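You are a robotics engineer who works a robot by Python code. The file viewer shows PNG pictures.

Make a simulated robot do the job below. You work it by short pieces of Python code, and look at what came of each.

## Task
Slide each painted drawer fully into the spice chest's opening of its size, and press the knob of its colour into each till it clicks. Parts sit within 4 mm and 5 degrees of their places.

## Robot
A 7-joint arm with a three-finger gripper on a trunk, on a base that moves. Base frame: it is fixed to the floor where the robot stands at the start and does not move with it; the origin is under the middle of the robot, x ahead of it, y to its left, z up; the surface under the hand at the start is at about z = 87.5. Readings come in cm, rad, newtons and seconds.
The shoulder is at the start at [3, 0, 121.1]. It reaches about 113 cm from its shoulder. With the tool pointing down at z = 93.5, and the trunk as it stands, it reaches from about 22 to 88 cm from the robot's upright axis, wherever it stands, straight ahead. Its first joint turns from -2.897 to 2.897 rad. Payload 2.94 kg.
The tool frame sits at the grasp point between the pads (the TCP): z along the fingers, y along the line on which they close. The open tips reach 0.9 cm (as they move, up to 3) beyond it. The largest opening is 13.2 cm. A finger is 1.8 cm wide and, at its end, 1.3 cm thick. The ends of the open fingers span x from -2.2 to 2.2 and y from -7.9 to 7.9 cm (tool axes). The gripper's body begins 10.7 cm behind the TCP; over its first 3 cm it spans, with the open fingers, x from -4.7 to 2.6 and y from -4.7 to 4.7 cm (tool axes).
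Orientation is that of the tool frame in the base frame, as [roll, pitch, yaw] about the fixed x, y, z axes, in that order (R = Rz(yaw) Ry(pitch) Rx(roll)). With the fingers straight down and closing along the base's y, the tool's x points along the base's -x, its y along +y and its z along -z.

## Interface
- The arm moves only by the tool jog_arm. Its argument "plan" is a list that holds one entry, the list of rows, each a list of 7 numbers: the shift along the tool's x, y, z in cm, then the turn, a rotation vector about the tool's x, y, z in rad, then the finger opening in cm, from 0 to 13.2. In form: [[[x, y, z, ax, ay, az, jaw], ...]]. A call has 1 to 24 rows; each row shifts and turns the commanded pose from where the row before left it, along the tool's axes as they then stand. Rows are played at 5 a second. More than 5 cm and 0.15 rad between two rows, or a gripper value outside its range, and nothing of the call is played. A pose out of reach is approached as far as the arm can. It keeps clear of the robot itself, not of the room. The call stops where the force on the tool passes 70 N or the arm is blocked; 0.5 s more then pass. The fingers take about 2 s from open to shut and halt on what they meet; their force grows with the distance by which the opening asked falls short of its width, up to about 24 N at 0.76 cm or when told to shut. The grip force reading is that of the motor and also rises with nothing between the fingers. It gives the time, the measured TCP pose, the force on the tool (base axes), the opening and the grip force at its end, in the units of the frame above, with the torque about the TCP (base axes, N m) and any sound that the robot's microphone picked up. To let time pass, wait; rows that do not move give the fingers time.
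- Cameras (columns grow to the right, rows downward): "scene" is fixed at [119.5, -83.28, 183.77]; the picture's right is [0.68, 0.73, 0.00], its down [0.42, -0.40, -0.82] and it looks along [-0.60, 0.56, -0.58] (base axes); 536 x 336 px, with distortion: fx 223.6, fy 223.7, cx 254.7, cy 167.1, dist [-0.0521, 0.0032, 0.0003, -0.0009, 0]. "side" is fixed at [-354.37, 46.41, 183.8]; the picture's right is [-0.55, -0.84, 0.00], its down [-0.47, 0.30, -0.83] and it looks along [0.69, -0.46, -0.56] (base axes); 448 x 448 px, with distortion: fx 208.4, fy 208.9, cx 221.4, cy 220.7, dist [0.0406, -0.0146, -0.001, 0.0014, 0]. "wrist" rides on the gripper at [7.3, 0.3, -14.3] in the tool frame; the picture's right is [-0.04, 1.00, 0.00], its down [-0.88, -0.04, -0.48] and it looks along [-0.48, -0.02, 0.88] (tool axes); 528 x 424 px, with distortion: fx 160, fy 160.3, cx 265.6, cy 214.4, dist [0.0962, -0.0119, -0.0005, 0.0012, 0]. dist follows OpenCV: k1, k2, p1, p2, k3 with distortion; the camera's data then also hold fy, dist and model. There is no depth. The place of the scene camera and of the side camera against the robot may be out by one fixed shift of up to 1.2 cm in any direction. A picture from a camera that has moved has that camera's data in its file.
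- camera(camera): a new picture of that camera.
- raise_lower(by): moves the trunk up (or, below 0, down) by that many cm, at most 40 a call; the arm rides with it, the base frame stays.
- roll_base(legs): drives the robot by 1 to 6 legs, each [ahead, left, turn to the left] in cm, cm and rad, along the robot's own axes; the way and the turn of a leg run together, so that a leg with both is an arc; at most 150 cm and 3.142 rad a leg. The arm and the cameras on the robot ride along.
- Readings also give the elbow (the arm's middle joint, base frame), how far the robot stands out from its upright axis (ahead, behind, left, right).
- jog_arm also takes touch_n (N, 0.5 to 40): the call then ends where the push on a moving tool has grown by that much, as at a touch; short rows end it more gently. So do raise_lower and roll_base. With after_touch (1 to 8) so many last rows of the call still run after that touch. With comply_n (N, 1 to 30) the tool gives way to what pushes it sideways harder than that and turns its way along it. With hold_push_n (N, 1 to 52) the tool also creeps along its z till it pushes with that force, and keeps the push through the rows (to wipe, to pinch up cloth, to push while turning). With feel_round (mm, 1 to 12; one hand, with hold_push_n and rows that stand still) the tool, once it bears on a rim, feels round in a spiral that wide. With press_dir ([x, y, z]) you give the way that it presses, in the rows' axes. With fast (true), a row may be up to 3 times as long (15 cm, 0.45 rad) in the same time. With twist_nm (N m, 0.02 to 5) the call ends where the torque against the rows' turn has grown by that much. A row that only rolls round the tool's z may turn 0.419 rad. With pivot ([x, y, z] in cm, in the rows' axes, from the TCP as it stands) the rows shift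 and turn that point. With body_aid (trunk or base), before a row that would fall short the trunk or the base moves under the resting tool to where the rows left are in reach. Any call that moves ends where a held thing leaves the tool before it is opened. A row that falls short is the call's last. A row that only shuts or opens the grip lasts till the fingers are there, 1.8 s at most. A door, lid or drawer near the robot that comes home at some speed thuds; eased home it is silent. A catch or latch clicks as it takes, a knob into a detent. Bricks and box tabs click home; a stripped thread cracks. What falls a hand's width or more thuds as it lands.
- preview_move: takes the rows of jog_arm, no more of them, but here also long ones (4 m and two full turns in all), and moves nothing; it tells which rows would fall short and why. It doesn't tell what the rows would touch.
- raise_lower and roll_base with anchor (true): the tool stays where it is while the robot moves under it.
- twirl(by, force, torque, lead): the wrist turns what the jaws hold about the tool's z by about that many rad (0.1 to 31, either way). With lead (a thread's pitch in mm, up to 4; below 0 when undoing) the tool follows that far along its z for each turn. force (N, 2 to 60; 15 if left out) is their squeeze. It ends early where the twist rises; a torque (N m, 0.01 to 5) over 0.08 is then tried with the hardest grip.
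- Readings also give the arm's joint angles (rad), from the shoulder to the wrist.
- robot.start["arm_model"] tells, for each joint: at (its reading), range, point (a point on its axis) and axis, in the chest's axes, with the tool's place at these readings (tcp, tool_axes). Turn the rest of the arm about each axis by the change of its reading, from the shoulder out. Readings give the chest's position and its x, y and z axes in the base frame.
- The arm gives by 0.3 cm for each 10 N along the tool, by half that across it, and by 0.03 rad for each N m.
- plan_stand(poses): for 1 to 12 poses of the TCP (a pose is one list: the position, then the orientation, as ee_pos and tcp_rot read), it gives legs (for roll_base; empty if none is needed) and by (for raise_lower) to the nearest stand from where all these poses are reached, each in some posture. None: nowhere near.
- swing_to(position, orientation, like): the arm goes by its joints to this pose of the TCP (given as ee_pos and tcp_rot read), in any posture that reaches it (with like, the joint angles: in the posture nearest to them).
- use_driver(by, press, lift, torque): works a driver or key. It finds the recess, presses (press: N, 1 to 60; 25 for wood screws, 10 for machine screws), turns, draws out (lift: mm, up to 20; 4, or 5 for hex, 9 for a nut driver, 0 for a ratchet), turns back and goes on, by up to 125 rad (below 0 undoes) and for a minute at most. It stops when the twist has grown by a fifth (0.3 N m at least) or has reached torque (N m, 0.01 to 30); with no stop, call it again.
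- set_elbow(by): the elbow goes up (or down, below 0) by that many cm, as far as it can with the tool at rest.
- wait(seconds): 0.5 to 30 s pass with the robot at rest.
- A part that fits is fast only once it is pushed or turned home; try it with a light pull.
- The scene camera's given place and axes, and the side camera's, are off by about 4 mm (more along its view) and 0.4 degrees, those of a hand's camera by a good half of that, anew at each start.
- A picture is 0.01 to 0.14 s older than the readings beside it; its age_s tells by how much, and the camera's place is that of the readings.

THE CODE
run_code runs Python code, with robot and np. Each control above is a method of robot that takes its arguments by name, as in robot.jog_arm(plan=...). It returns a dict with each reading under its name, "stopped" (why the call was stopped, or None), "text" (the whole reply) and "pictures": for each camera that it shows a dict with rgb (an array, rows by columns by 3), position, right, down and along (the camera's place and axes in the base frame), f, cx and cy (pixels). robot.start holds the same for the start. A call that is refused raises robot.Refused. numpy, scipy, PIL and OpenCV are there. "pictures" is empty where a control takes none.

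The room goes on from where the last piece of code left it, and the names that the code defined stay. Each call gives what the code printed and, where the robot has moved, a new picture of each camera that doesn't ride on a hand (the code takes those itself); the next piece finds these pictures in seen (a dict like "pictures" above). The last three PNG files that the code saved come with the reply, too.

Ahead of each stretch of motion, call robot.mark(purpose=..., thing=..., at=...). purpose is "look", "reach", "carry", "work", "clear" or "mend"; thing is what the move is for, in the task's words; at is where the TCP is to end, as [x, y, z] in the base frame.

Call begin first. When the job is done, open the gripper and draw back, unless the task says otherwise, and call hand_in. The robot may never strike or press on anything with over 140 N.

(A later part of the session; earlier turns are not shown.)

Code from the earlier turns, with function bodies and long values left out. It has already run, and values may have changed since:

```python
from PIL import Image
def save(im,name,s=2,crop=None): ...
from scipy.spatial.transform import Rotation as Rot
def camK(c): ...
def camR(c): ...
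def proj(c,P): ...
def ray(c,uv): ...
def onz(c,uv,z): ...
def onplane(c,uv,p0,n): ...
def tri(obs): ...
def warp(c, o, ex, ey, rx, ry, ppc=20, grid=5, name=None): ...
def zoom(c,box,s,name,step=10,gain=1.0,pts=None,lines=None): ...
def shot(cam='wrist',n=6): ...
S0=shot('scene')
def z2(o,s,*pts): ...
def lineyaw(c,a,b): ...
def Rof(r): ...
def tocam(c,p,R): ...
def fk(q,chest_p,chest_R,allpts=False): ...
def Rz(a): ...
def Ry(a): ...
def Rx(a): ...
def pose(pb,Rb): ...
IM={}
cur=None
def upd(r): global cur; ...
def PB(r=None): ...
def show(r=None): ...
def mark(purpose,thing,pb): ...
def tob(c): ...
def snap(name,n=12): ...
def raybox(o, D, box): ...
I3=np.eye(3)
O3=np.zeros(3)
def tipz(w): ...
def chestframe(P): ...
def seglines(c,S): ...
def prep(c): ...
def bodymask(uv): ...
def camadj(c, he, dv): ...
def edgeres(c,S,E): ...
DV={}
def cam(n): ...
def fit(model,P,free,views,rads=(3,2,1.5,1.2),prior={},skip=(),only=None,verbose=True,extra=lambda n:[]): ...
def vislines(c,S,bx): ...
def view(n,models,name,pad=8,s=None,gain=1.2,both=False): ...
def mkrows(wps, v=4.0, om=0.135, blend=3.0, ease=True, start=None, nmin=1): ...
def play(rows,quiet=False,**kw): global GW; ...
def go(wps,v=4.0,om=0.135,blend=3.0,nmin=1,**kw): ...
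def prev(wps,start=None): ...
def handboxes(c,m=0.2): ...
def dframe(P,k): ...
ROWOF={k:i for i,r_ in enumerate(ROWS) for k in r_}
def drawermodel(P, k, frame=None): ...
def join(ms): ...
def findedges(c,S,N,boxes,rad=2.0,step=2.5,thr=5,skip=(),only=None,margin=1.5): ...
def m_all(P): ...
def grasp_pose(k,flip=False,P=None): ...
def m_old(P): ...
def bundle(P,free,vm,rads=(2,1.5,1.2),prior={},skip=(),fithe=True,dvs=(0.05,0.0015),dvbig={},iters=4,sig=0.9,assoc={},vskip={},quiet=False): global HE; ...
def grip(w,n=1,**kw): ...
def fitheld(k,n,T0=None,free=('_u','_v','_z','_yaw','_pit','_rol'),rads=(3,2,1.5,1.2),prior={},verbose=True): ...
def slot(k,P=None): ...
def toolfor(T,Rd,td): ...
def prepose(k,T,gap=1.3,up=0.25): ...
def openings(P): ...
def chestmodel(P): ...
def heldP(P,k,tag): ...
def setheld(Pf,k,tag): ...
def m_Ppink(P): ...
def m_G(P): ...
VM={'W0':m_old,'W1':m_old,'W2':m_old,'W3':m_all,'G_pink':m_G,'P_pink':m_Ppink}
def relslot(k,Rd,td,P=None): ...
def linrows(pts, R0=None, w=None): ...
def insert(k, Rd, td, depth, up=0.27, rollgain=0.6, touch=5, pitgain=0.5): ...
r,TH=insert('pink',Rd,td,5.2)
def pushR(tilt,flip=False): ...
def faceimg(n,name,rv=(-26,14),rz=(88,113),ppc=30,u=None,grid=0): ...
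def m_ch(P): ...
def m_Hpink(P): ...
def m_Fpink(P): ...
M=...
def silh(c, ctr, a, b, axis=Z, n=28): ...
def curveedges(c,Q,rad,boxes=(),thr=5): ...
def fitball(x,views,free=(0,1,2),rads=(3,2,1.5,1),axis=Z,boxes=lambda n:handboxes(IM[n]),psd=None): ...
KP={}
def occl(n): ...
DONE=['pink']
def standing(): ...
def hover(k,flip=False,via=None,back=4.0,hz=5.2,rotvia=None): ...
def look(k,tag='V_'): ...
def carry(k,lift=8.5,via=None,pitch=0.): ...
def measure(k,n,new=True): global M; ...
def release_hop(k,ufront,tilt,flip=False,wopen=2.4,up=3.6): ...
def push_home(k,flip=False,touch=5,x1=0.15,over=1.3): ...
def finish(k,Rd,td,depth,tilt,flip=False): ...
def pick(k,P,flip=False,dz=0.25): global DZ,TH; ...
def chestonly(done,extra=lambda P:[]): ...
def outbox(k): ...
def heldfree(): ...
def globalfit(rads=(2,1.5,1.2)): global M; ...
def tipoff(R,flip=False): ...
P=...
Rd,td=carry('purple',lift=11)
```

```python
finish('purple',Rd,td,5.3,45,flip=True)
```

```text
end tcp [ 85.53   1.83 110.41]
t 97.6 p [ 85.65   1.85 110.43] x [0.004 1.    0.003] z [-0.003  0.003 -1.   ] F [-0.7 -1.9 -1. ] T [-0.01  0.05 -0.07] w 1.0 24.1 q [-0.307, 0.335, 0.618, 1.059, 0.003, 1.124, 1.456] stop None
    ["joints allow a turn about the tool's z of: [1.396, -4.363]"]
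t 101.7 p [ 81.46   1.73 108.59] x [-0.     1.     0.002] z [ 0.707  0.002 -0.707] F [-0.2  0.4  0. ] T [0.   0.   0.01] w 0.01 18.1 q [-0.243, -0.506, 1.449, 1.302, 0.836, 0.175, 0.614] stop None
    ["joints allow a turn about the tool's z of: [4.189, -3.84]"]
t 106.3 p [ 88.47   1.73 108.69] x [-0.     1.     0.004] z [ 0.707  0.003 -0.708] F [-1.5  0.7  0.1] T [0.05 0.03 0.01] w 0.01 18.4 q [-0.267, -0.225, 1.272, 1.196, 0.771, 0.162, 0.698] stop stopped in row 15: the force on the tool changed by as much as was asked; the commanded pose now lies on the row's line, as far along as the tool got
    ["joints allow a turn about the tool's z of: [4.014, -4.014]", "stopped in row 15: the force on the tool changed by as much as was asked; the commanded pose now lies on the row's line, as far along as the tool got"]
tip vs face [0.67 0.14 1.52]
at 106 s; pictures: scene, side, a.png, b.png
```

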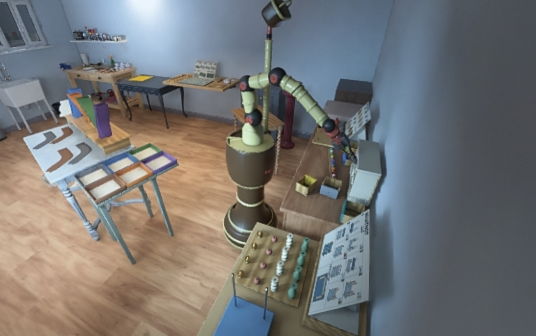

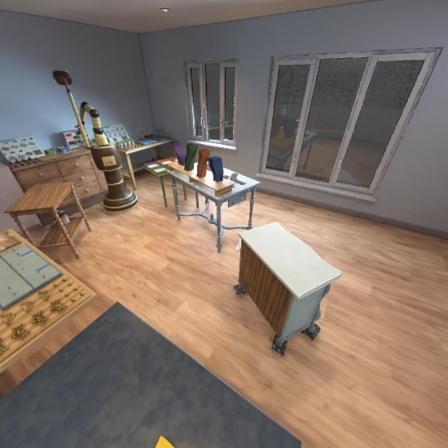

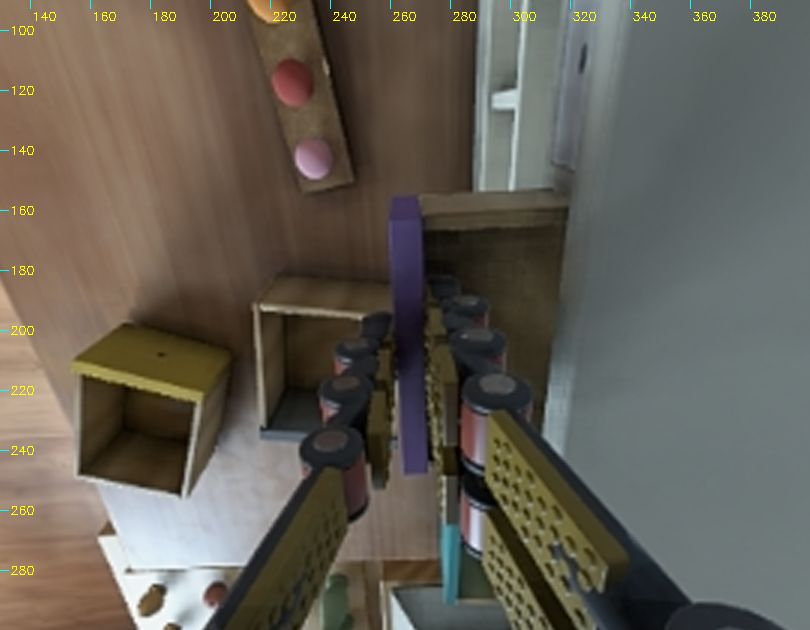

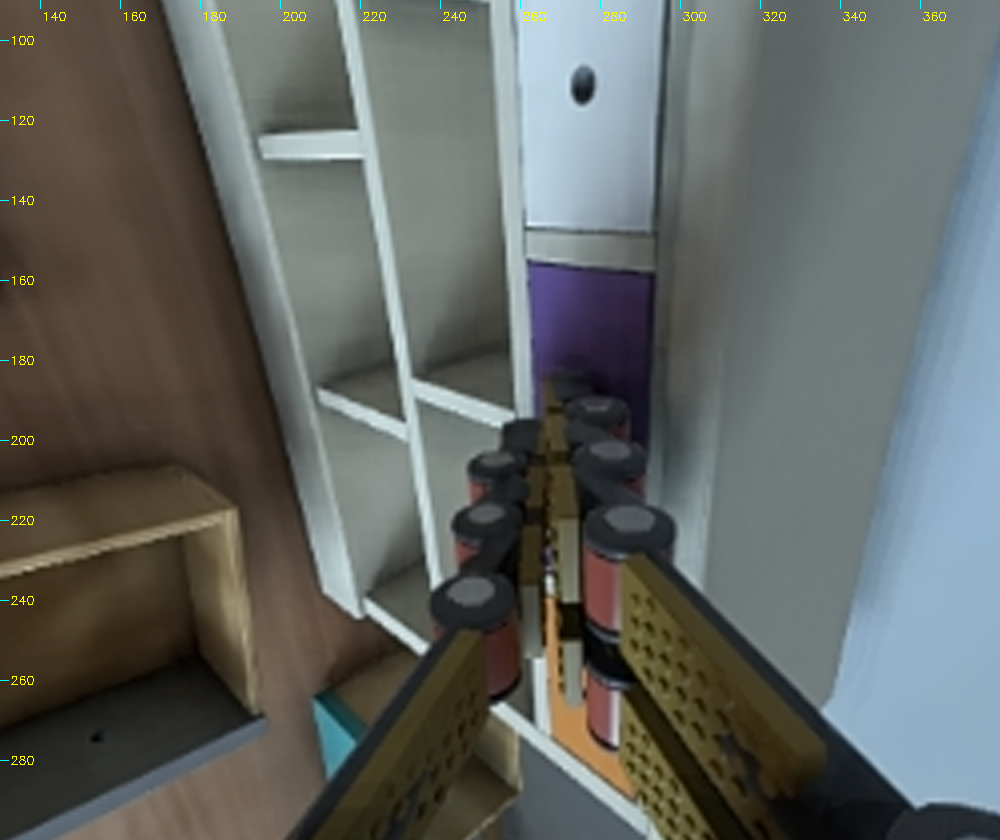

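```python
VM['H_purple']=chestonly(DONE,outbox('purple')); DONE.append('purple'); VM['F_purple']=chestonly(DONE)
ims=[]
for n in('I_white','I_red','I_purple','I_orange'):
    v0=IM[n]['p'][1]+(-6 if n in('I_white','I_red') else 6)
    ims.append(warp(cam(n),[0,0,111.6],[1,0,0],[0,1,0],(86,92),(v0-5,v0+5),50,1))
Image.fromarray(np.hstack(ims)).save('c.png')
P=hover('grey',flip=True)
```

```text
t 110.3 p [ 78.49 -12.71  99.63] x [-0.99   0.14   0.002] z [-0.002 -0.    -1.   ] F [-0.7 -0.1 -0.2] T [ 0.02  0.01 -0.02] w 3.46 0.0 q [-0.068, 0.19, 1.075, 0.88, -0.002, 0.991, -0.213] stop None
    ["joints allow a turn about the tool's z of: [3.142, -2.793]"]
{'grey_u': 78.68, 'grey_v': -13.26, 'grey_yaw': 81.85} {'V_grey': (240, 0.22)}
moved by [ 0.17 -0.18 -0.16]
at 110 s; pictures: scene, side, c.png, a.png
```

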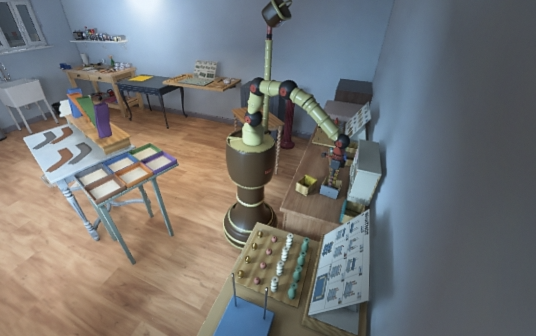

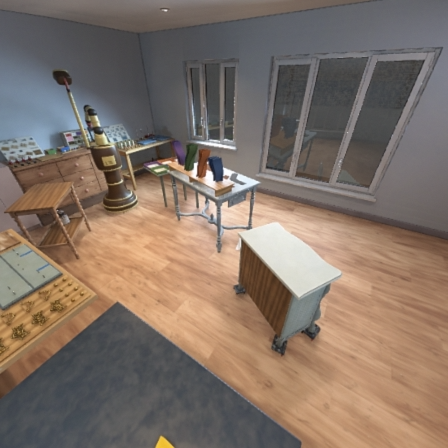

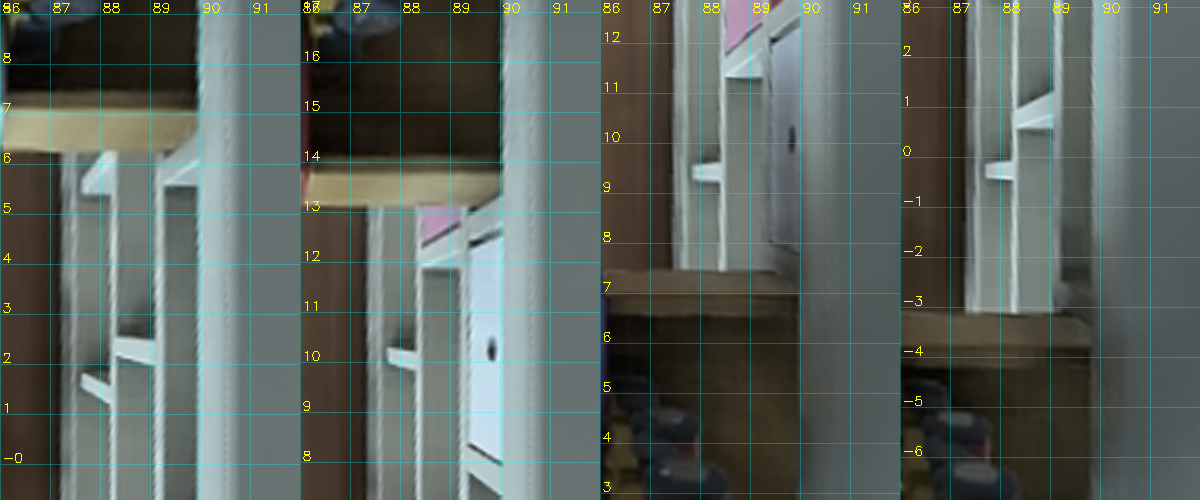

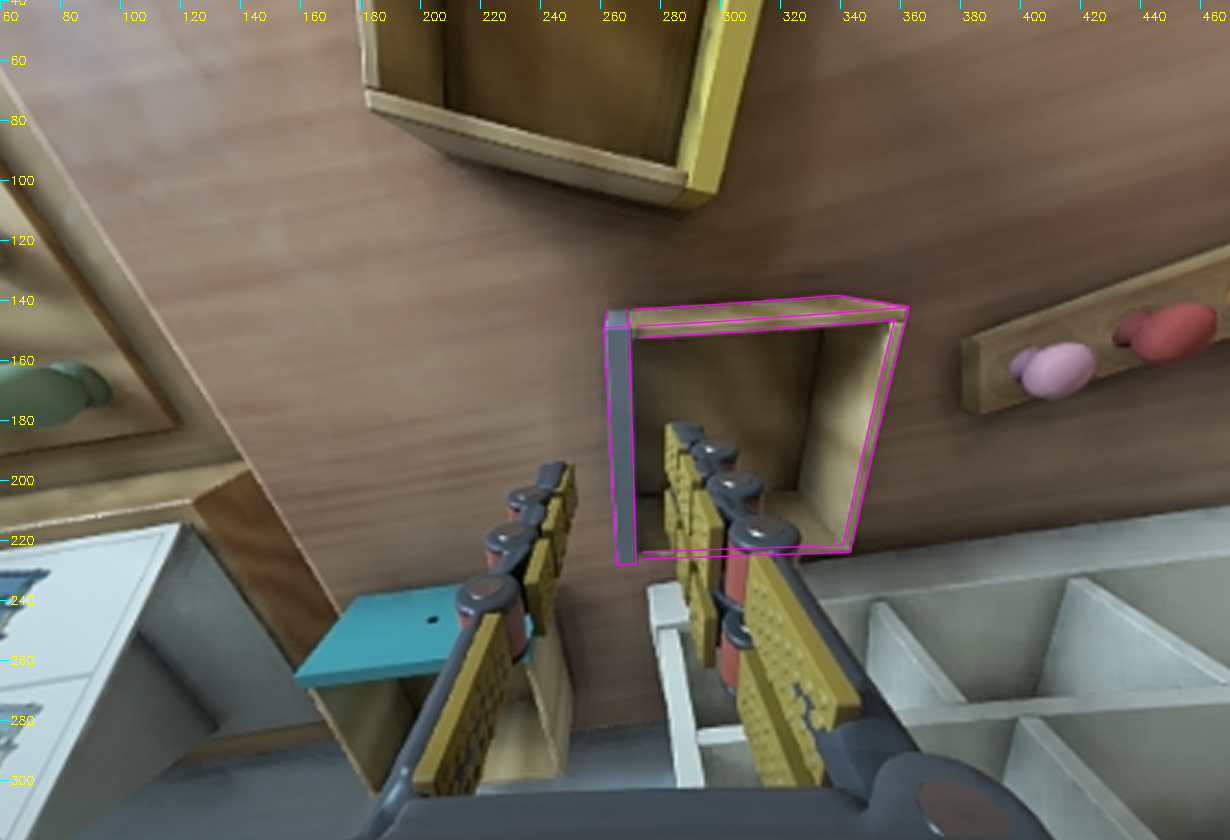

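```python
ims=[faceimg(n,None,(-14,14),(87,100),40,grid=1) for n in('F_orange','F_purple')]
Image.fromarray(np.vstack(ims)).save('b.png')
pick('grey',P,flip=True)
```

```text
t 112.7 p [ 78.79 -12.89  94.91] x [-0.99   0.142  0.001] z [-0.001  0.002 -1.   ] F [ 0.9 -0.6  0.8] T [-0.06  0.01  0.02] w 1.02 23.9 q [-0.068, 0.26, 1.089, 0.862, 0.0, 0.927, -0.213] stop None
    ['mean force: [0.17, -0.07, 0.55]', "joints allow a turn about the tool's z of: [3.142, -2.793]"]
{'grey_u': 78.62, 'grey_v': -13.18, 'grey_yaw': 82.19} {'G_grey': (284, 0.26)}
in hand [ 0.13 -0.32  7.24] [0.006 1.    0.002]
at 113 s; pictures: scene, side, b.png
```

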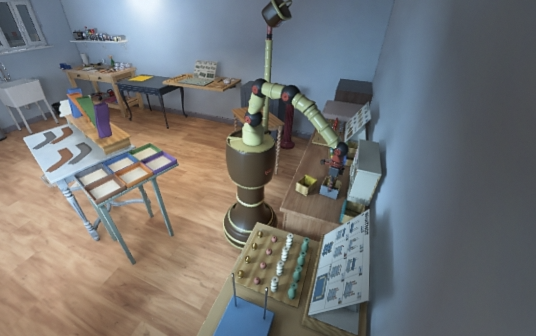

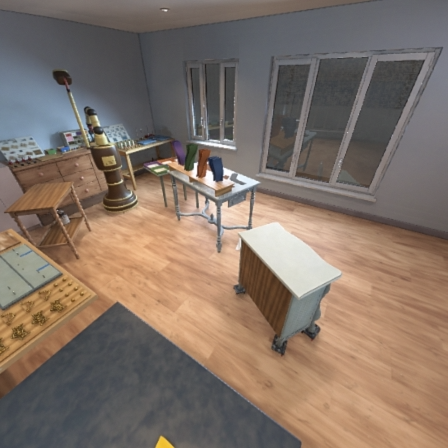

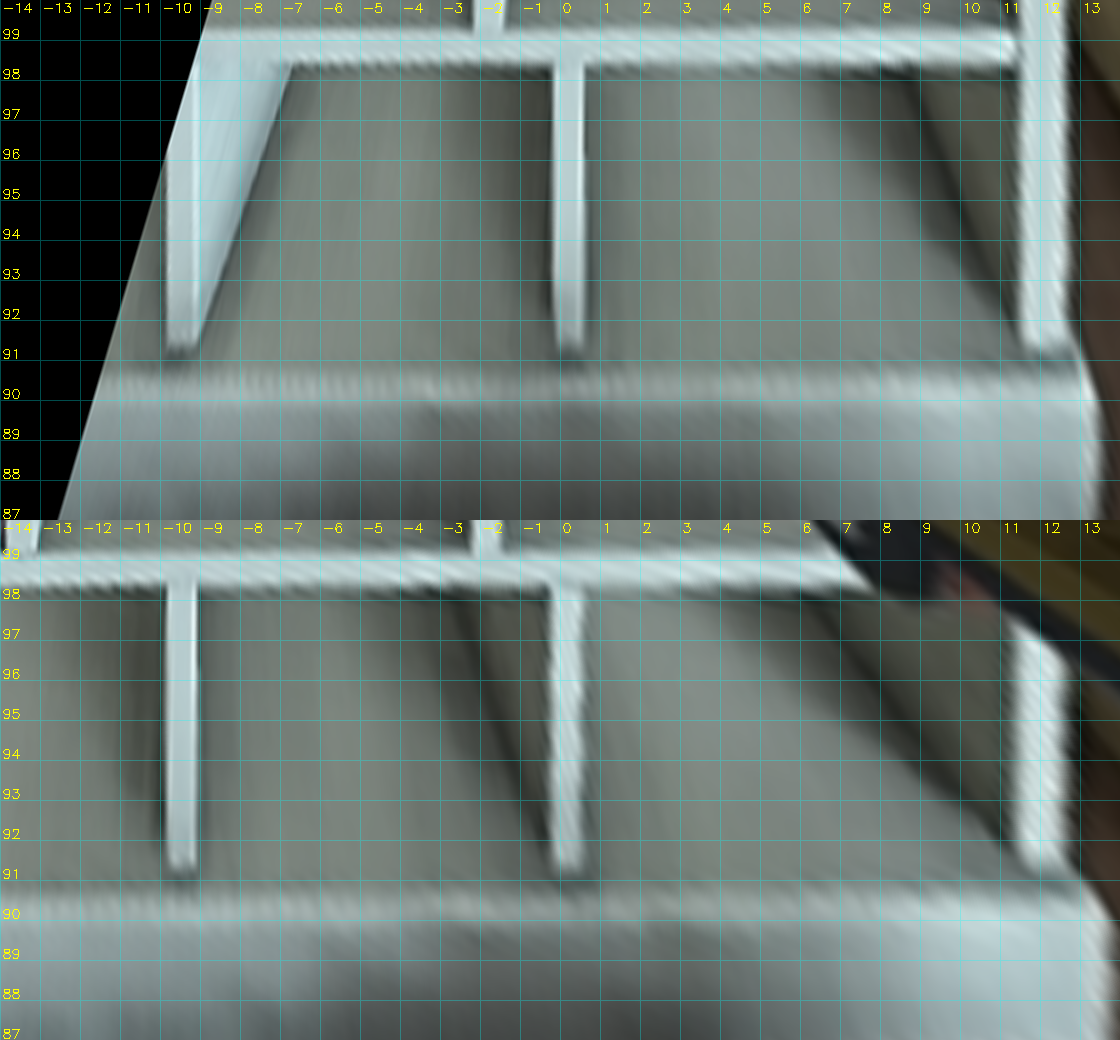

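```python
M.update(zf=91.48,h0=7.11)
def carry2(k,wf,pitch=0.,blend=3):
    Rs,ts=slot(k); Rt=Rs@Ry(pitch); rear=np.array([M['dd'],0,0])
    pp,Rp=toolfor(TH,Rt,ts+Rs@np.array([-1.4,0,0.27 if not pitch else 0.22])-Rt@rear); p,R=PB()
    wps=wf(p,R,pp,Rp)+[(pp,Rp)]
    rows,path=mkrows(wps,blend=blend)
    print('least clearance',clearance(k,path))
    mark('carry',k+' drawer',pp+[6.3,0,0]); play(rows)
    return measure(k,'P_'+k)
def boxdist(Q,bx):
    R,t,lo,hi=bx; L=(Q-t)@R; return np.linalg.norm(np.maximum(np.maximum(np.array(lo)-L,L-np.array(hi)),0),axis=1).min()
def obstacles(excl=()):
    R,t=chestframe(M); W=M['W']
    O={'chest':(R,t,[0,0,87],[13,W,111]),'cornice':(R,t,[-0.9,-1.2,110.7],[13,W+1.2,112.7]),'plinth':(R,t,[-0.7,-0.7,87],[13,W+.7,91.45])}
    for k in standing():
        if k not in excl:
            Rk,tk=dframe({q:v for q,v in M.items() if not q.endswith(('_z','_pit','_rol'))},k); O[k]=(Rk,tk,[0,-M[k+'_w']/2,0],[M['dd'],M[k+'_w']/2,M['dh%d'%ROWOF[k]]+.35])
    for k,x in KP.items():
        if k not in KDONE and 'knob '+k not in excl: O['knob '+k]=(I3,np.array([x[0],x[1],0]),[-1.1,-1.1,87],[1.1,1.1,92.0])
    return O
KDONE=[]
def boxpts(lo,hi,n=9):
    g=[np.linspace(a,b,n) for a,b in zip(lo,hi)]; P=np.array(np.meshgrid(*g)).reshape(3,-1).T
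    return P[((P==np.array(lo))|(P==np.array(hi))).any(1)]
def clearance(k,path):
    Pd=boxpts([0,-M[k+'_w']/2,0],[M['dd'],M[k+'_w']/2,M['dh%d'%ROWOF[k]]+.3],13)@TH[0].T+TH[1]
    Ph=np.r_[boxpts([-4.7,-4.7,-18],[3,4.7,-10.7]),boxpts([-2.2,-2.5,-10.7],[2.2,2.5,3]),boxpts([3,-1.5,-16.5],[9,2,-13])]
    O=obstacles([k]); out={}
    for n,b in O.items(): out[n]=min(boxdist(np.r_[Pd,Ph]@R.T+p,b) for p,R,w in path)
    return {n:round(float(d),1) for n,d in sorted(out.items(),key=lambda x:x[1])[:4]}
Rd,td=carry2('grey',lambda p,R,pp,Rp:[(p+[-0.5,0.5,4.5],R),(np.array([77.2,-9.5,100.3]),Rz(50)@Rp),(np.array([77.3,pp[1],pp[2]+0.6]),Rz(4)@Rp)],blend=2)
```

```text
least clearance {'plinth': 0.8, 'chest': 1.4, 'yellow': 2.8, 'knob pink': 3.5}
t 116.0 p [78.79 -5.99 98.88] x [0.005 1.    0.004] z [ 0.007  0.004 -1.   ] F [ 0.2  0.4 -2. ] T [-0.01  0.   -0.02] w 1.02 23.7 q [-0.166, 0.133, 1.101, 0.953, 0.007, 0.942, 1.316] stop None
    ["joints allow a turn about the tool's z of: [1.571, -4.189]"]
Pgrey_u=78.60(0.04) Pgrey_v=-5.75(0.04) Pgrey_z=91.64(0.06) Pgrey_yaw=-0.34(0.15) Pgrey_pit=-0.36(0.34) Pgrey_rol=0.16(0.13) grey_w=10.47(0.06)
P_grey 524 med 0.12 [-0.05 -0.07 -0.01] [ 0.2 -2.4 -2.1]
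rear gap 1.12  side clear R 0.38 L -0.00  below 0.21/0.24 above 0.38/0.35  front off v 0.23 z 0.16 ypr [-0.15 -0.36  0.16]
at 116 s; pictures: scene, side, a.png
```

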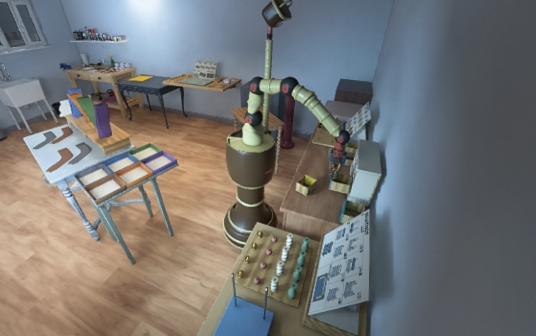

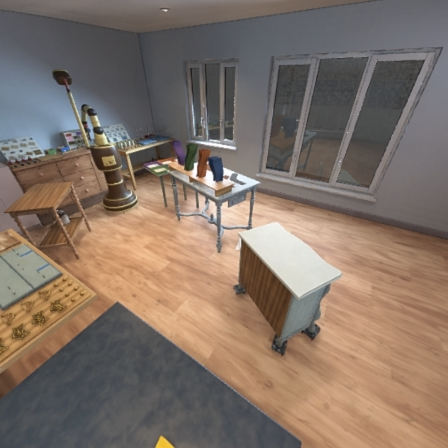

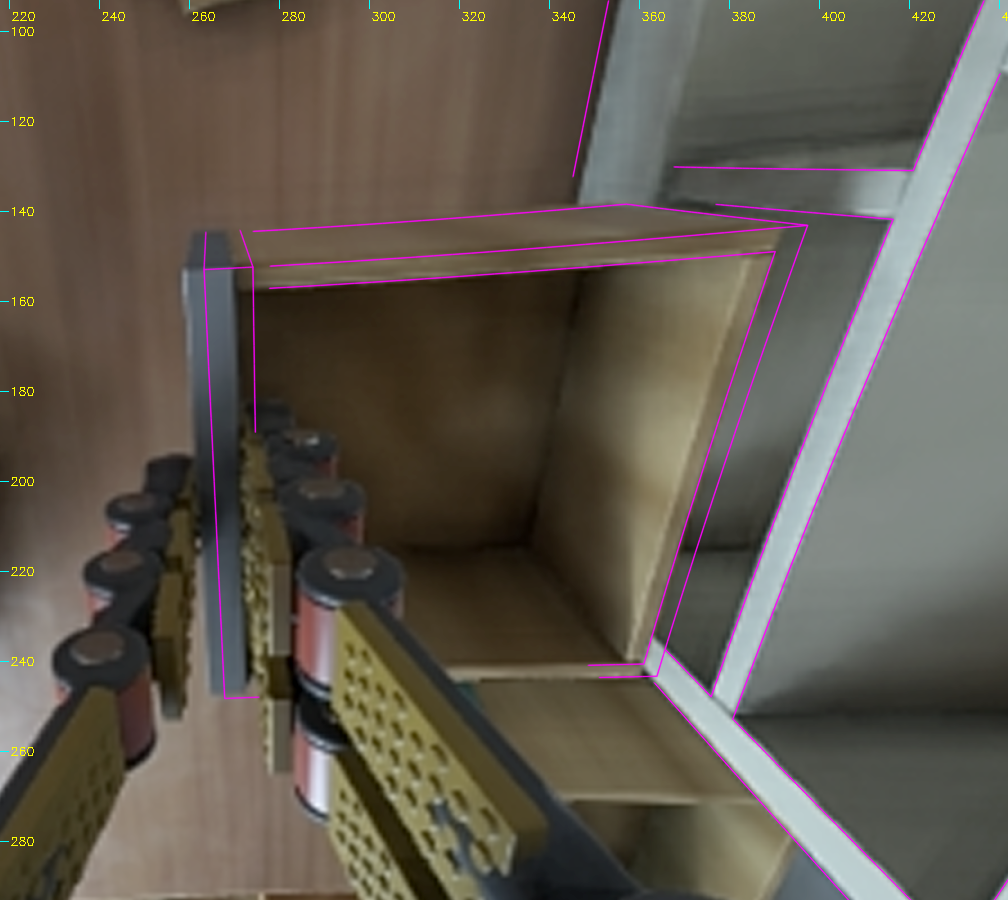

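```python
TH=(TH[0],np.array([TH[1][0],-0.6,TH[1][2]]))
Rd,td=measure('grey','P_grey',new=False)
c=IM['P_grey']; print(c['R'].T@(td-c['p']-DV['P_grey'][:3]))
```

```text
Pgrey_u=78.21(0.03) Pgrey_v=-5.76(0.03) Pgrey_z=91.63(0.05) Pgrey_yaw=-0.30(0.14) Pgrey_pit=-0.31(0.25) Pgrey_rol=0.18(0.13) grey_w=10.48(0.05)
P_grey 594 med 0.13 [-0.05 -0.06 -0.01] [ 0.1 -2.4 -2.2]
rear gap 1.50  side clear R 0.38 L -0.01  below 0.20/0.23 above 0.39/0.36  front off v 0.23 z 0.15 ypr [-0.11 -0.31  0.18]
[ 0.27261978 -0.57766557  7.23289542]
at 116 s; pictures: a.png
```

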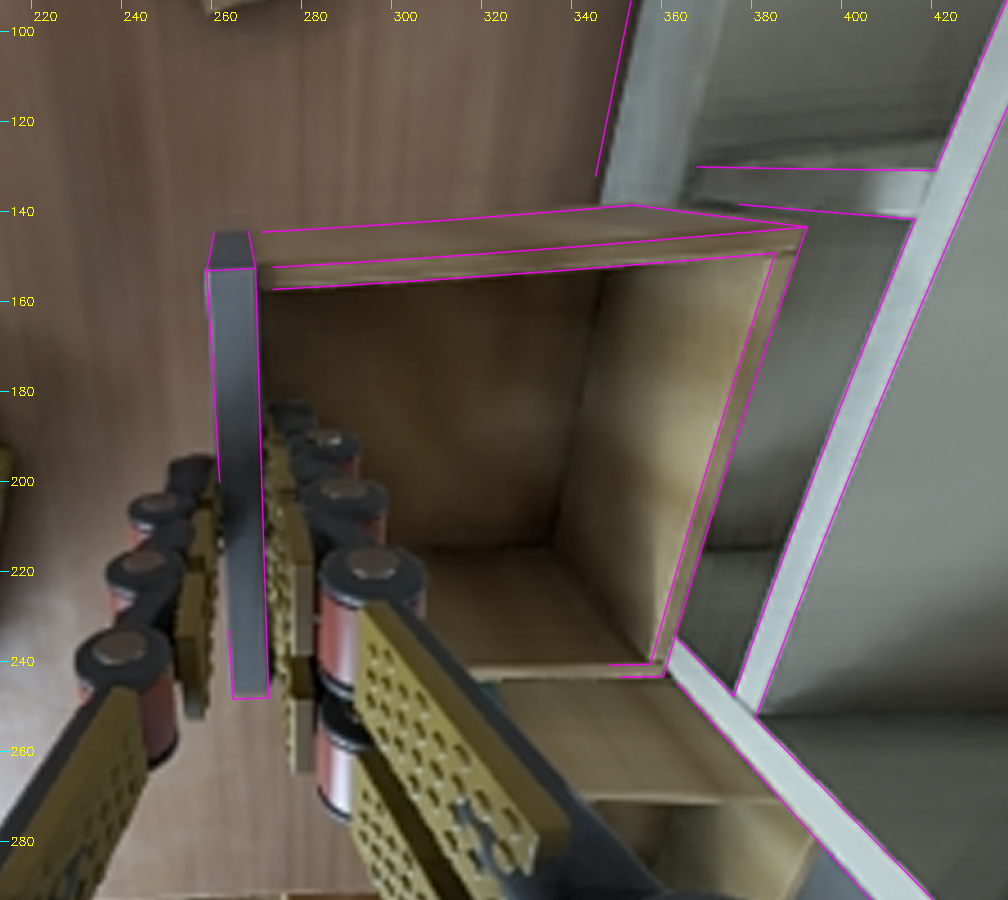

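```python
def inpath(k,Rd,td,xs,pitch=lambda x:0.):
    p,R=PB(); T=(R.T@Rd,R.T@(td-p)); Rs,ts=slot(k); o=openings(M)[k]
    y,pi,ro=Rot.from_matrix(Rs.T@Rd).as_euler('ZYX',degrees=True); h=M['dh%d'%ROWOF[k]]; H=o[3]-o[2]; out=[]
    for x in xs:
        Rt=Rs@Ry(pitch(x))@Rx(ro*0.4); L=max(x,0); ref=np.array([M['dd']-L/2,0,h/2])
        out.append(toolfor(T,Rt,ts+Rs@np.array([x-L/2,0,H/2-0.02])-Rt@ref))
    return out,T
def tomouth(k,Rd,td,pitch=lambda x:0.,x=-0.45):
    pts,T=inpath(k,Rd,td,[x-0.35,x],pitch); play(linrows(pts),touch_n=5); return measure(k,'Q_'+k)
def insert2(k,Rd,td,depth,pitch=lambda x:0.,touch=5):
    Rs,ts=slot(k); h=M['dh%d'%ROWOF[k]]; x0=((td+Rd@np.array([M['dd'],0,h/2])-ts)@Rs)[0]
    xs=[x for x in(-0.9,-0.55,-0.25,0.0,0.25,0.55) if x>x0+0.1]
    while xs[-1]<depth-1e-6: xs.append(min(xs[-1]+0.9,depth))
    pts,T=inpath(k,Rd,td,xs,pitch); mark('carry',k+' drawer',pts[-1][0]); print('end',np.round(pts[-1][0],2))
    return play(linrows(pts),touch_n=touch),T
def finish(k,Rd,td,depth,tilt,flip=False,pitch=lambda x:0.):
    r,T=insert2(k,Rd,td,depth,pitch)
    c=snap('I_'+k); zoom(c,(130,90,400,300),3,'a.png',step=20,gain=1.1)
    F=np.linalg.norm(r['wrist_force'])
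    if r['stopped'] or F>6: print('check!'); return False
    p,R=PB(); uf=p[0]-0.6-(0.4 if ROWOF[k]==0 else 0)
    release_hop(k,uf,tilt,flip)
    if cur['stopped']: return False
    c=snap('H_'+k); zoom(c,(130,90,400,300),3,'c.png',step=20,gain=1.1); push_home(k,flip); return True
TH=(TH[0],np.array([0.27,-0.58,TH[1][2]]))
Rd,td=tomouth('grey',Rd,td)
```

```text
t 116.9 p [79.78 -6.16 98.95] x [ 0.004  1.    -0.002] z [-0.003 -0.002 -1.   ] F [-0.   0.2 -0.8] T [-0.01  0.07  0.01] w 1.02 24.5 q [-0.171, 0.166, 1.093, 0.899, -0.002, 0.979, 1.326] stop None
    ["joints allow a turn about the tool's z of: [1.571, -4.189]"]
Pgrey_u=79.21(0.03) Pgrey_v=-5.96(0.03) Pgrey_z=91.68(0.05) Pgrey_yaw=-0.26(0.15) Pgrey_pit=0.46(0.25) Pgrey_rol=-0.15(0.14) grey_w=10.46(0.04)
Q_grey 612 med 0.15 [-0.14 -0.01  0.08] [-1.8 -2.9 -1.7]
rear gap 0.47  side clear R 0.22 L 0.17  below 0.12/0.10 above 0.46/0.49  front off v 0.03 z 0.20 ypr [-0.08  0.46 -0.15]
at 117 s; pictures: scene, side, a.png
```

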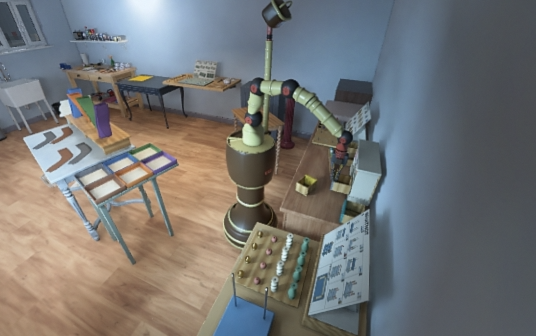

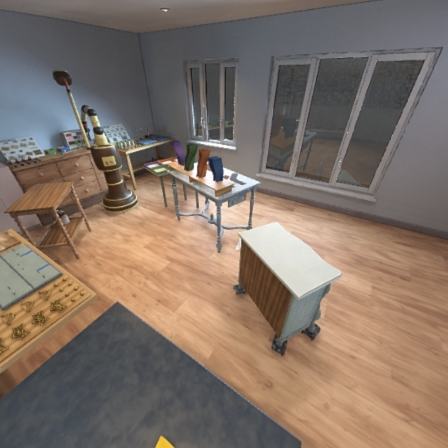

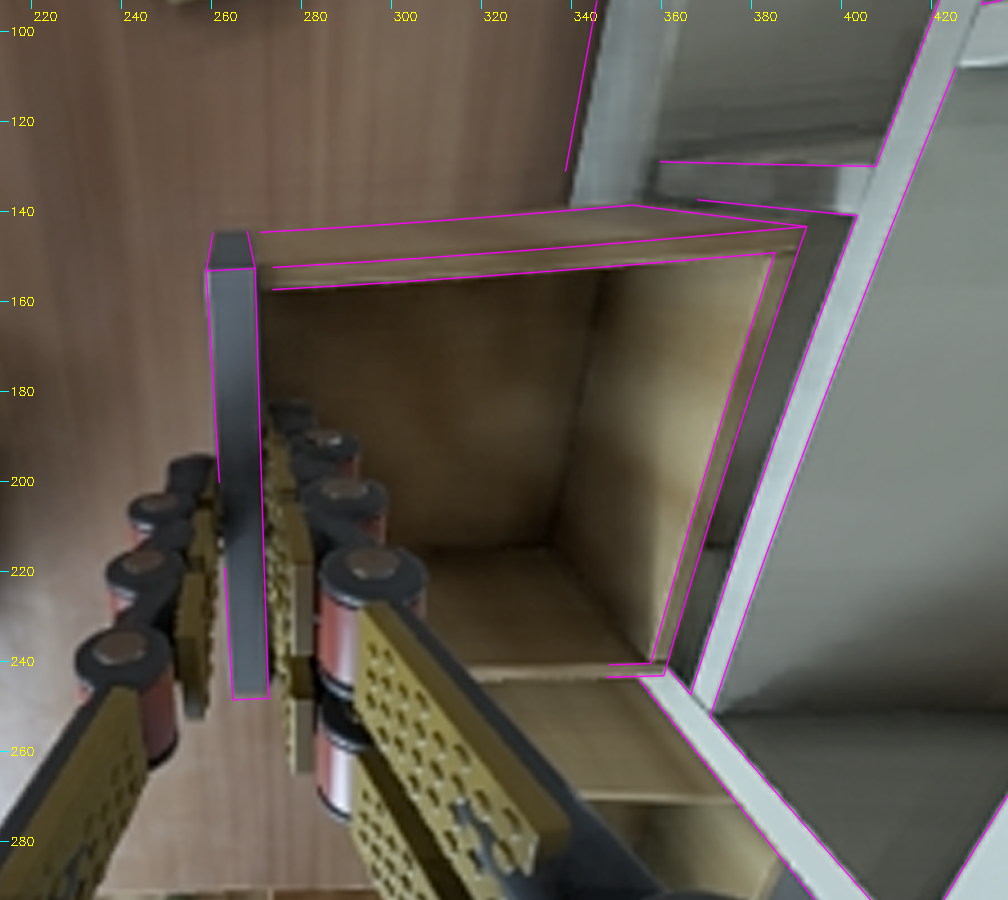

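```python
finish('grey',Rd,td,5.1,35,flip=True,pitch=lambda x:np.interp(x,[1,4.3],[0,-3.2]))
```

```text
end [85.1  -6.22 98.57]
t 119.5 p [82.99 -6.38 98.74] x [ 0.004  1.    -0.   ] z [ 0.043 -0.    -0.999] F [-0.9  2.5  0.3] T [0.02 0.   0.14] w 1.02 23.6 q [-0.175, 0.23, 1.059, 0.848, 0.014, 0.955, 1.319] stop stopped in row 8: the force on the tool changed by as much as was asked; the commanded pose now lies on the row's line, as far along as the tool got
    ["joints allow a turn about the tool's z of: [1.571, -4.189]", "stopped in row 8: the force on the tool changed by as much as was asked; the commanded pose now lies on the row's line, as far along as the tool got"]
check!
at 120 s; pictures: scene, side, a.png
```

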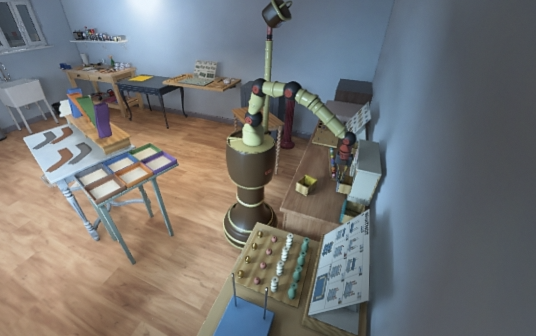

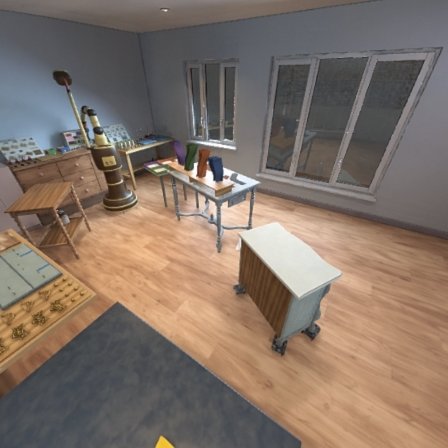

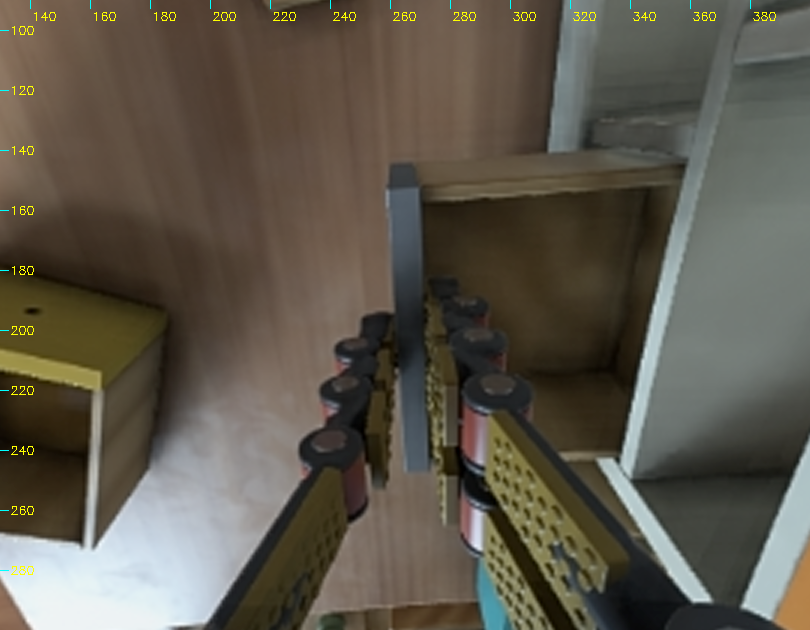

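```python
p,R=PB(); Re=Ry(-0.7)@R; e=np.array([85.1,-6.22,98.57])
play(linrows([(p+(e-p)*np.array(s),Re) for s in([.15,.6,.15],[.45,1,.45],[.75,1,.75],[1,1,1])]),touch_n=7)
c=snap('I_grey'); zoom(c,(130,90,400,300),3,'a.png',step=20,gain=1.1);
```

```text
t 120.8 p [84.9  -6.13 98.57] x [ 0.003  1.    -0.001] z [ 0.058 -0.001 -0.998] F [-1.3  0.1  1.2] T [-0.01  0.02 -0.01] w 1.02 24.2 q [-0.183, 0.286, 1.028, 0.806, 0.017, 0.962, 1.326] stop None
    ["joints allow a turn about the tool's z of: [1.571, -4.189]"]
at 121 s; pictures: scene, side, a.png
```

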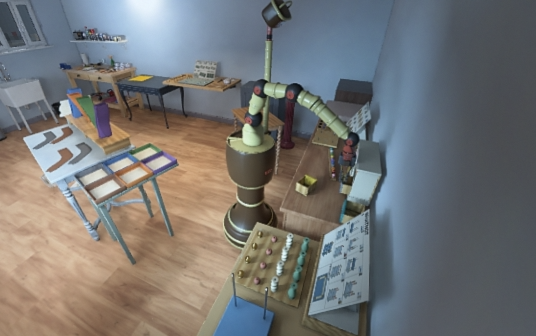

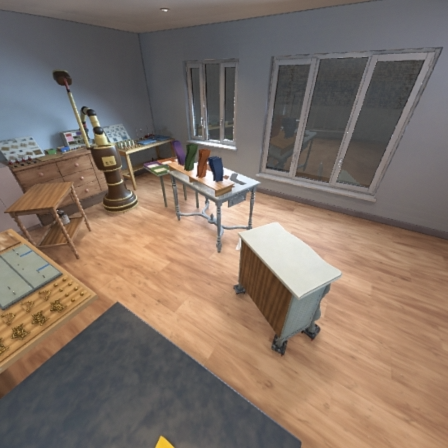

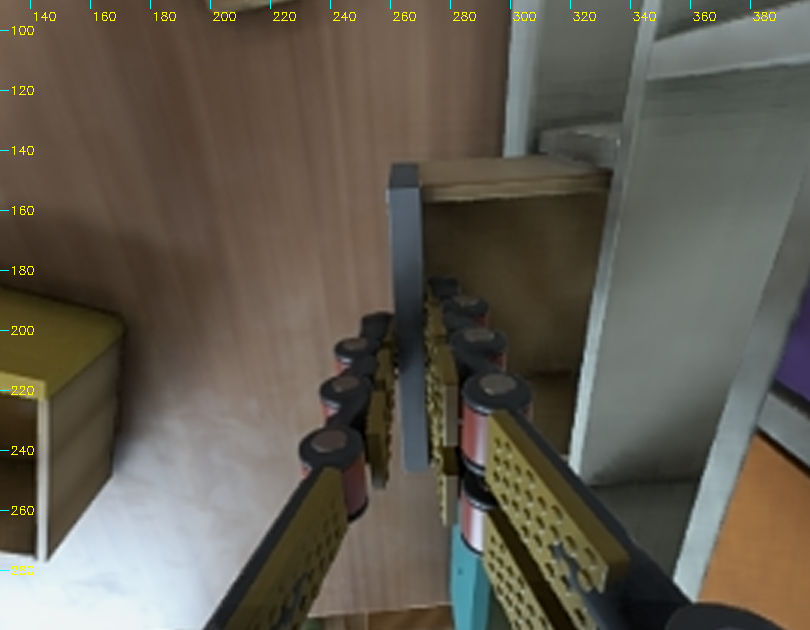

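```python
release_hop('grey',PB()[0][0]-0.9,35,flip=True)
c=snap('H_grey'); zoom(c,(130,90,400,300),3,'c.png',step=20,gain=1.1)
if not cur['stopped']: push_home('grey',flip=True)
```

```text
t 124.0 p [80.33 -5.84 97.47] x [0.003 1.    0.002] z [ 0.575  0.    -0.818] F [-0.5  0.3  0.7] T [0.02 0.02 0.04] w 0.02 19.9 q [-0.101, -0.311, 1.567, 1.066, 0.688, 0.29, 0.642] stop None
    ["joints allow a turn about the tool's z of: [4.014, -3.665]"]
t 128.8 p [88.62 -6.06 97.63] x [0.003 1.    0.001] z [ 0.573 -0.001 -0.819] F [-2.3 -0.9 -0.5] T [-0.01  0.04 -0.03] w 0.02 20.2 q [-0.145, 0.005, 1.344, 0.942, 0.562, 0.297, 0.806] stop stopped in row 14: the force on the tool changed by as much as was asked; the commanded pose now lies on the row's line, as far along as the tool got
    ["joints allow a turn about the tool's z of: [3.491, -4.014]", "stopped in row 14: the force on the tool changed by as much as was asked; the commanded pose now lies on the row's line, as far along as the tool got"]
tip vs face [ 0.57 -0.04  4.27]
at 129 s; pictures: scene, side, c.png, b.png
```

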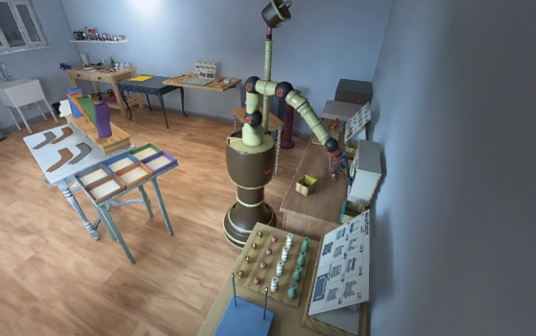

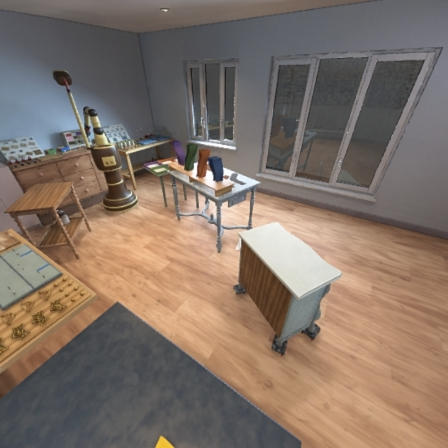

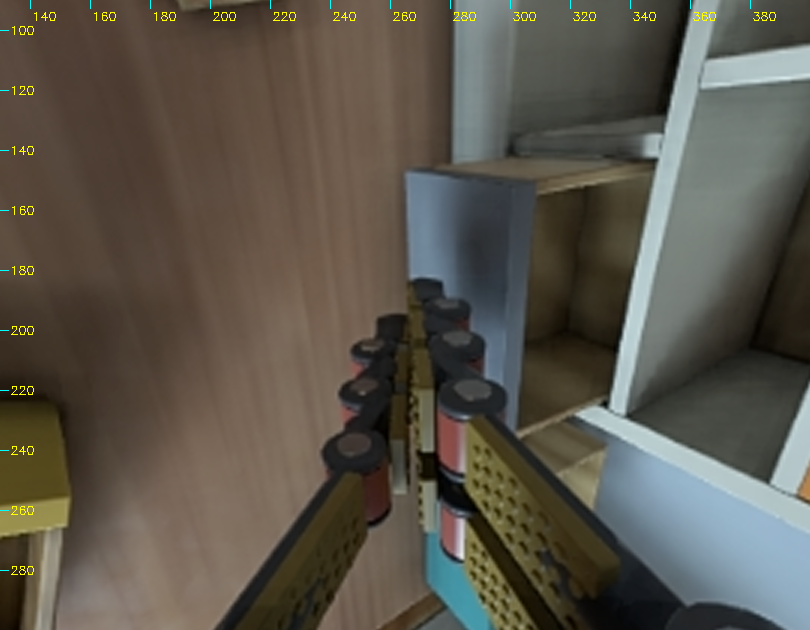

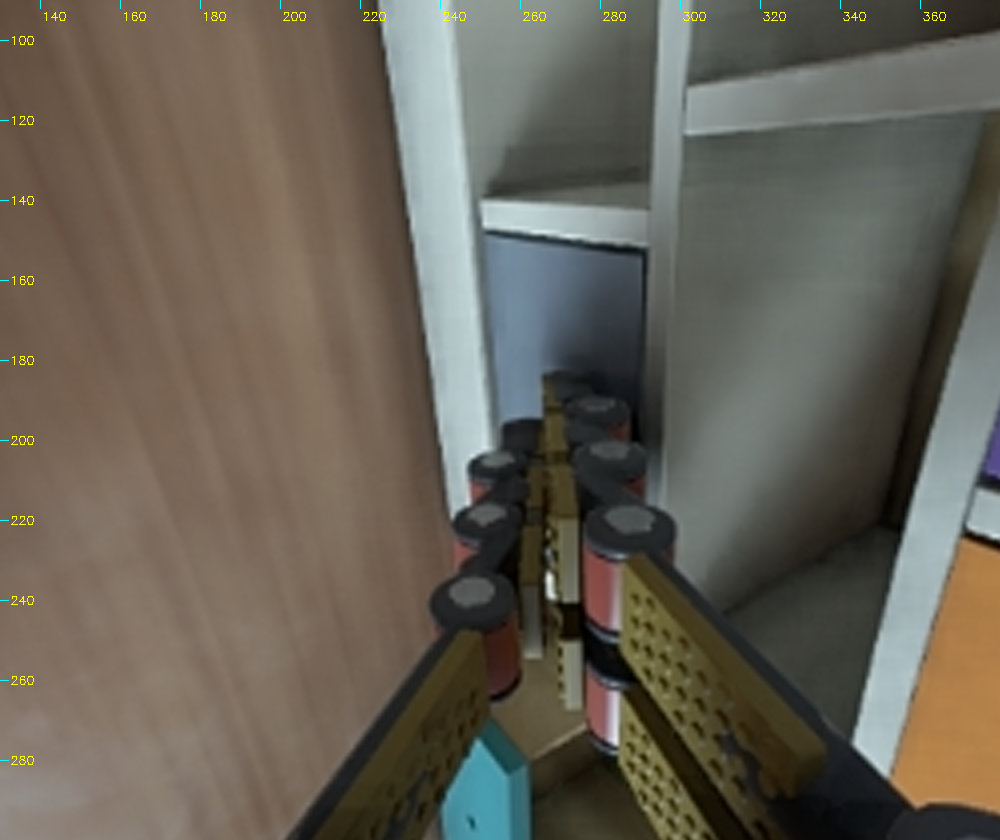

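```python
VM['H_grey']=chestonly(DONE,outbox('grey')); DONE.append('grey')
X,e=tri([(cam('W2'),(46,153)),(cam('V_grey'),(120.5,214))]); print('board low corner',X,e)
Sb=tob(S0); print('board top corner',onplane(Sb,[(369,208.5)],X,[0,1,0]))
def handclear(path,excl=()):
    O=obstacles(excl); O['table']=(I3,O3,[54,-30,80],[105,120,M['zt']]); out={}
    Pb=np.r_[boxpts([-4.7,-4.7,-14],[2.6,4.7,-10.7]),boxpts([-4.9,-4.9,-21],[4.9,4.9,-14]),boxpts([3,-1.5,-16.5],[9,2,-13]),boxpts([-6,-6,-33],[6,6,-21])]
    for n,b in O.items(): out[n]=min(boxdist(np.r_[Pb,boxpts([-2.2,-w/2-1.9,-10.7],[2.2,w/2+1.9,0.5],6),boxpts([-2.2,-w/2-1.2,0.5],[2.2,w/2+1.2,2.9],5)]@R.T+p,b) for p,R,w in path)
    return {n:round(float(d),1) for n,d in sorted(out.items(),key=lambda x:x[1])[:4]}
g,Rg=grasp_pose('teal',True); p,R=PB()
wps=[(p+[-5,-1,1],R,0.5),(np.array([82,-21,102.5]),Ry(-12)@Rg,2.5),(g+[0,0,7],Rg,3.2),(g+[0,0,5.2],Rg,3.2)]
rows,path=mkrows(wps,blend=4); print(handclear(path[2:])); prev(wps+[(g+[0,0,.25],Rg)])
```

```text
board low corner [ 81.63287453 -42.43786677  84.2972536 ] [array([-2.22, -0.12]), array([ 1.88, -0.86])]
board top corner [[ 94.86793624 -42.43786677 112.79434269]]
{'teal': 2.3, 'cornice': 3.1, 'chest': 4.6, 'plinth': 7.8}
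every row is in reach
at 129 s; pictures: scene, side
```

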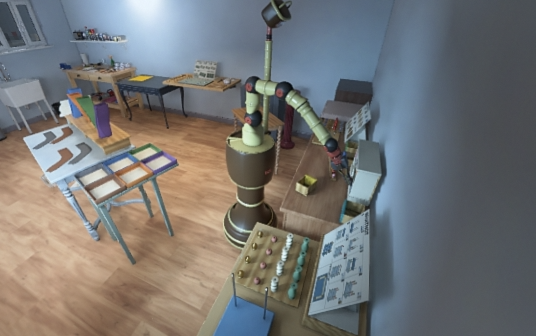

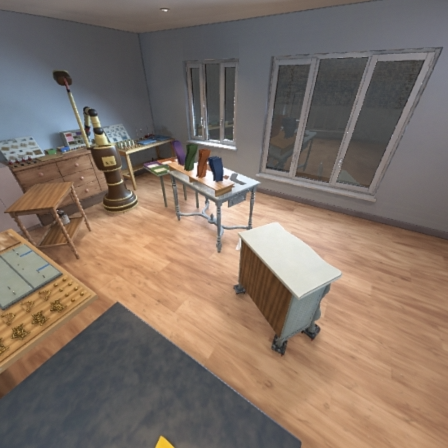

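```python
mark('reach','teal drawer',g+[0,0,.25]); play(rows); P=look('teal')
```

```text
t 131.2 p [ 88.32 -25.78  99.73] x [ 0.059  0.998 -0.006] z [ 0.003 -0.006 -1.   ] F [ 0.1 -0.  -0.5] T [ 0.   -0.02  0.02] w 3.18 0.0 q [0.045, 0.714, 0.668, 0.545, 0.0, 1.203, 1.161] stop None
    ["joints allow a turn about the tool's z of: [1.745, -4.014]"]
{'teal_u': 87.93, 'teal_v': -25.75, 'teal_yaw': -2.71} {'V_teal': (266, 0.25)}
moved by [0.15 0.07 0.38]
at 131 s; pictures: scene, side, a.png
```

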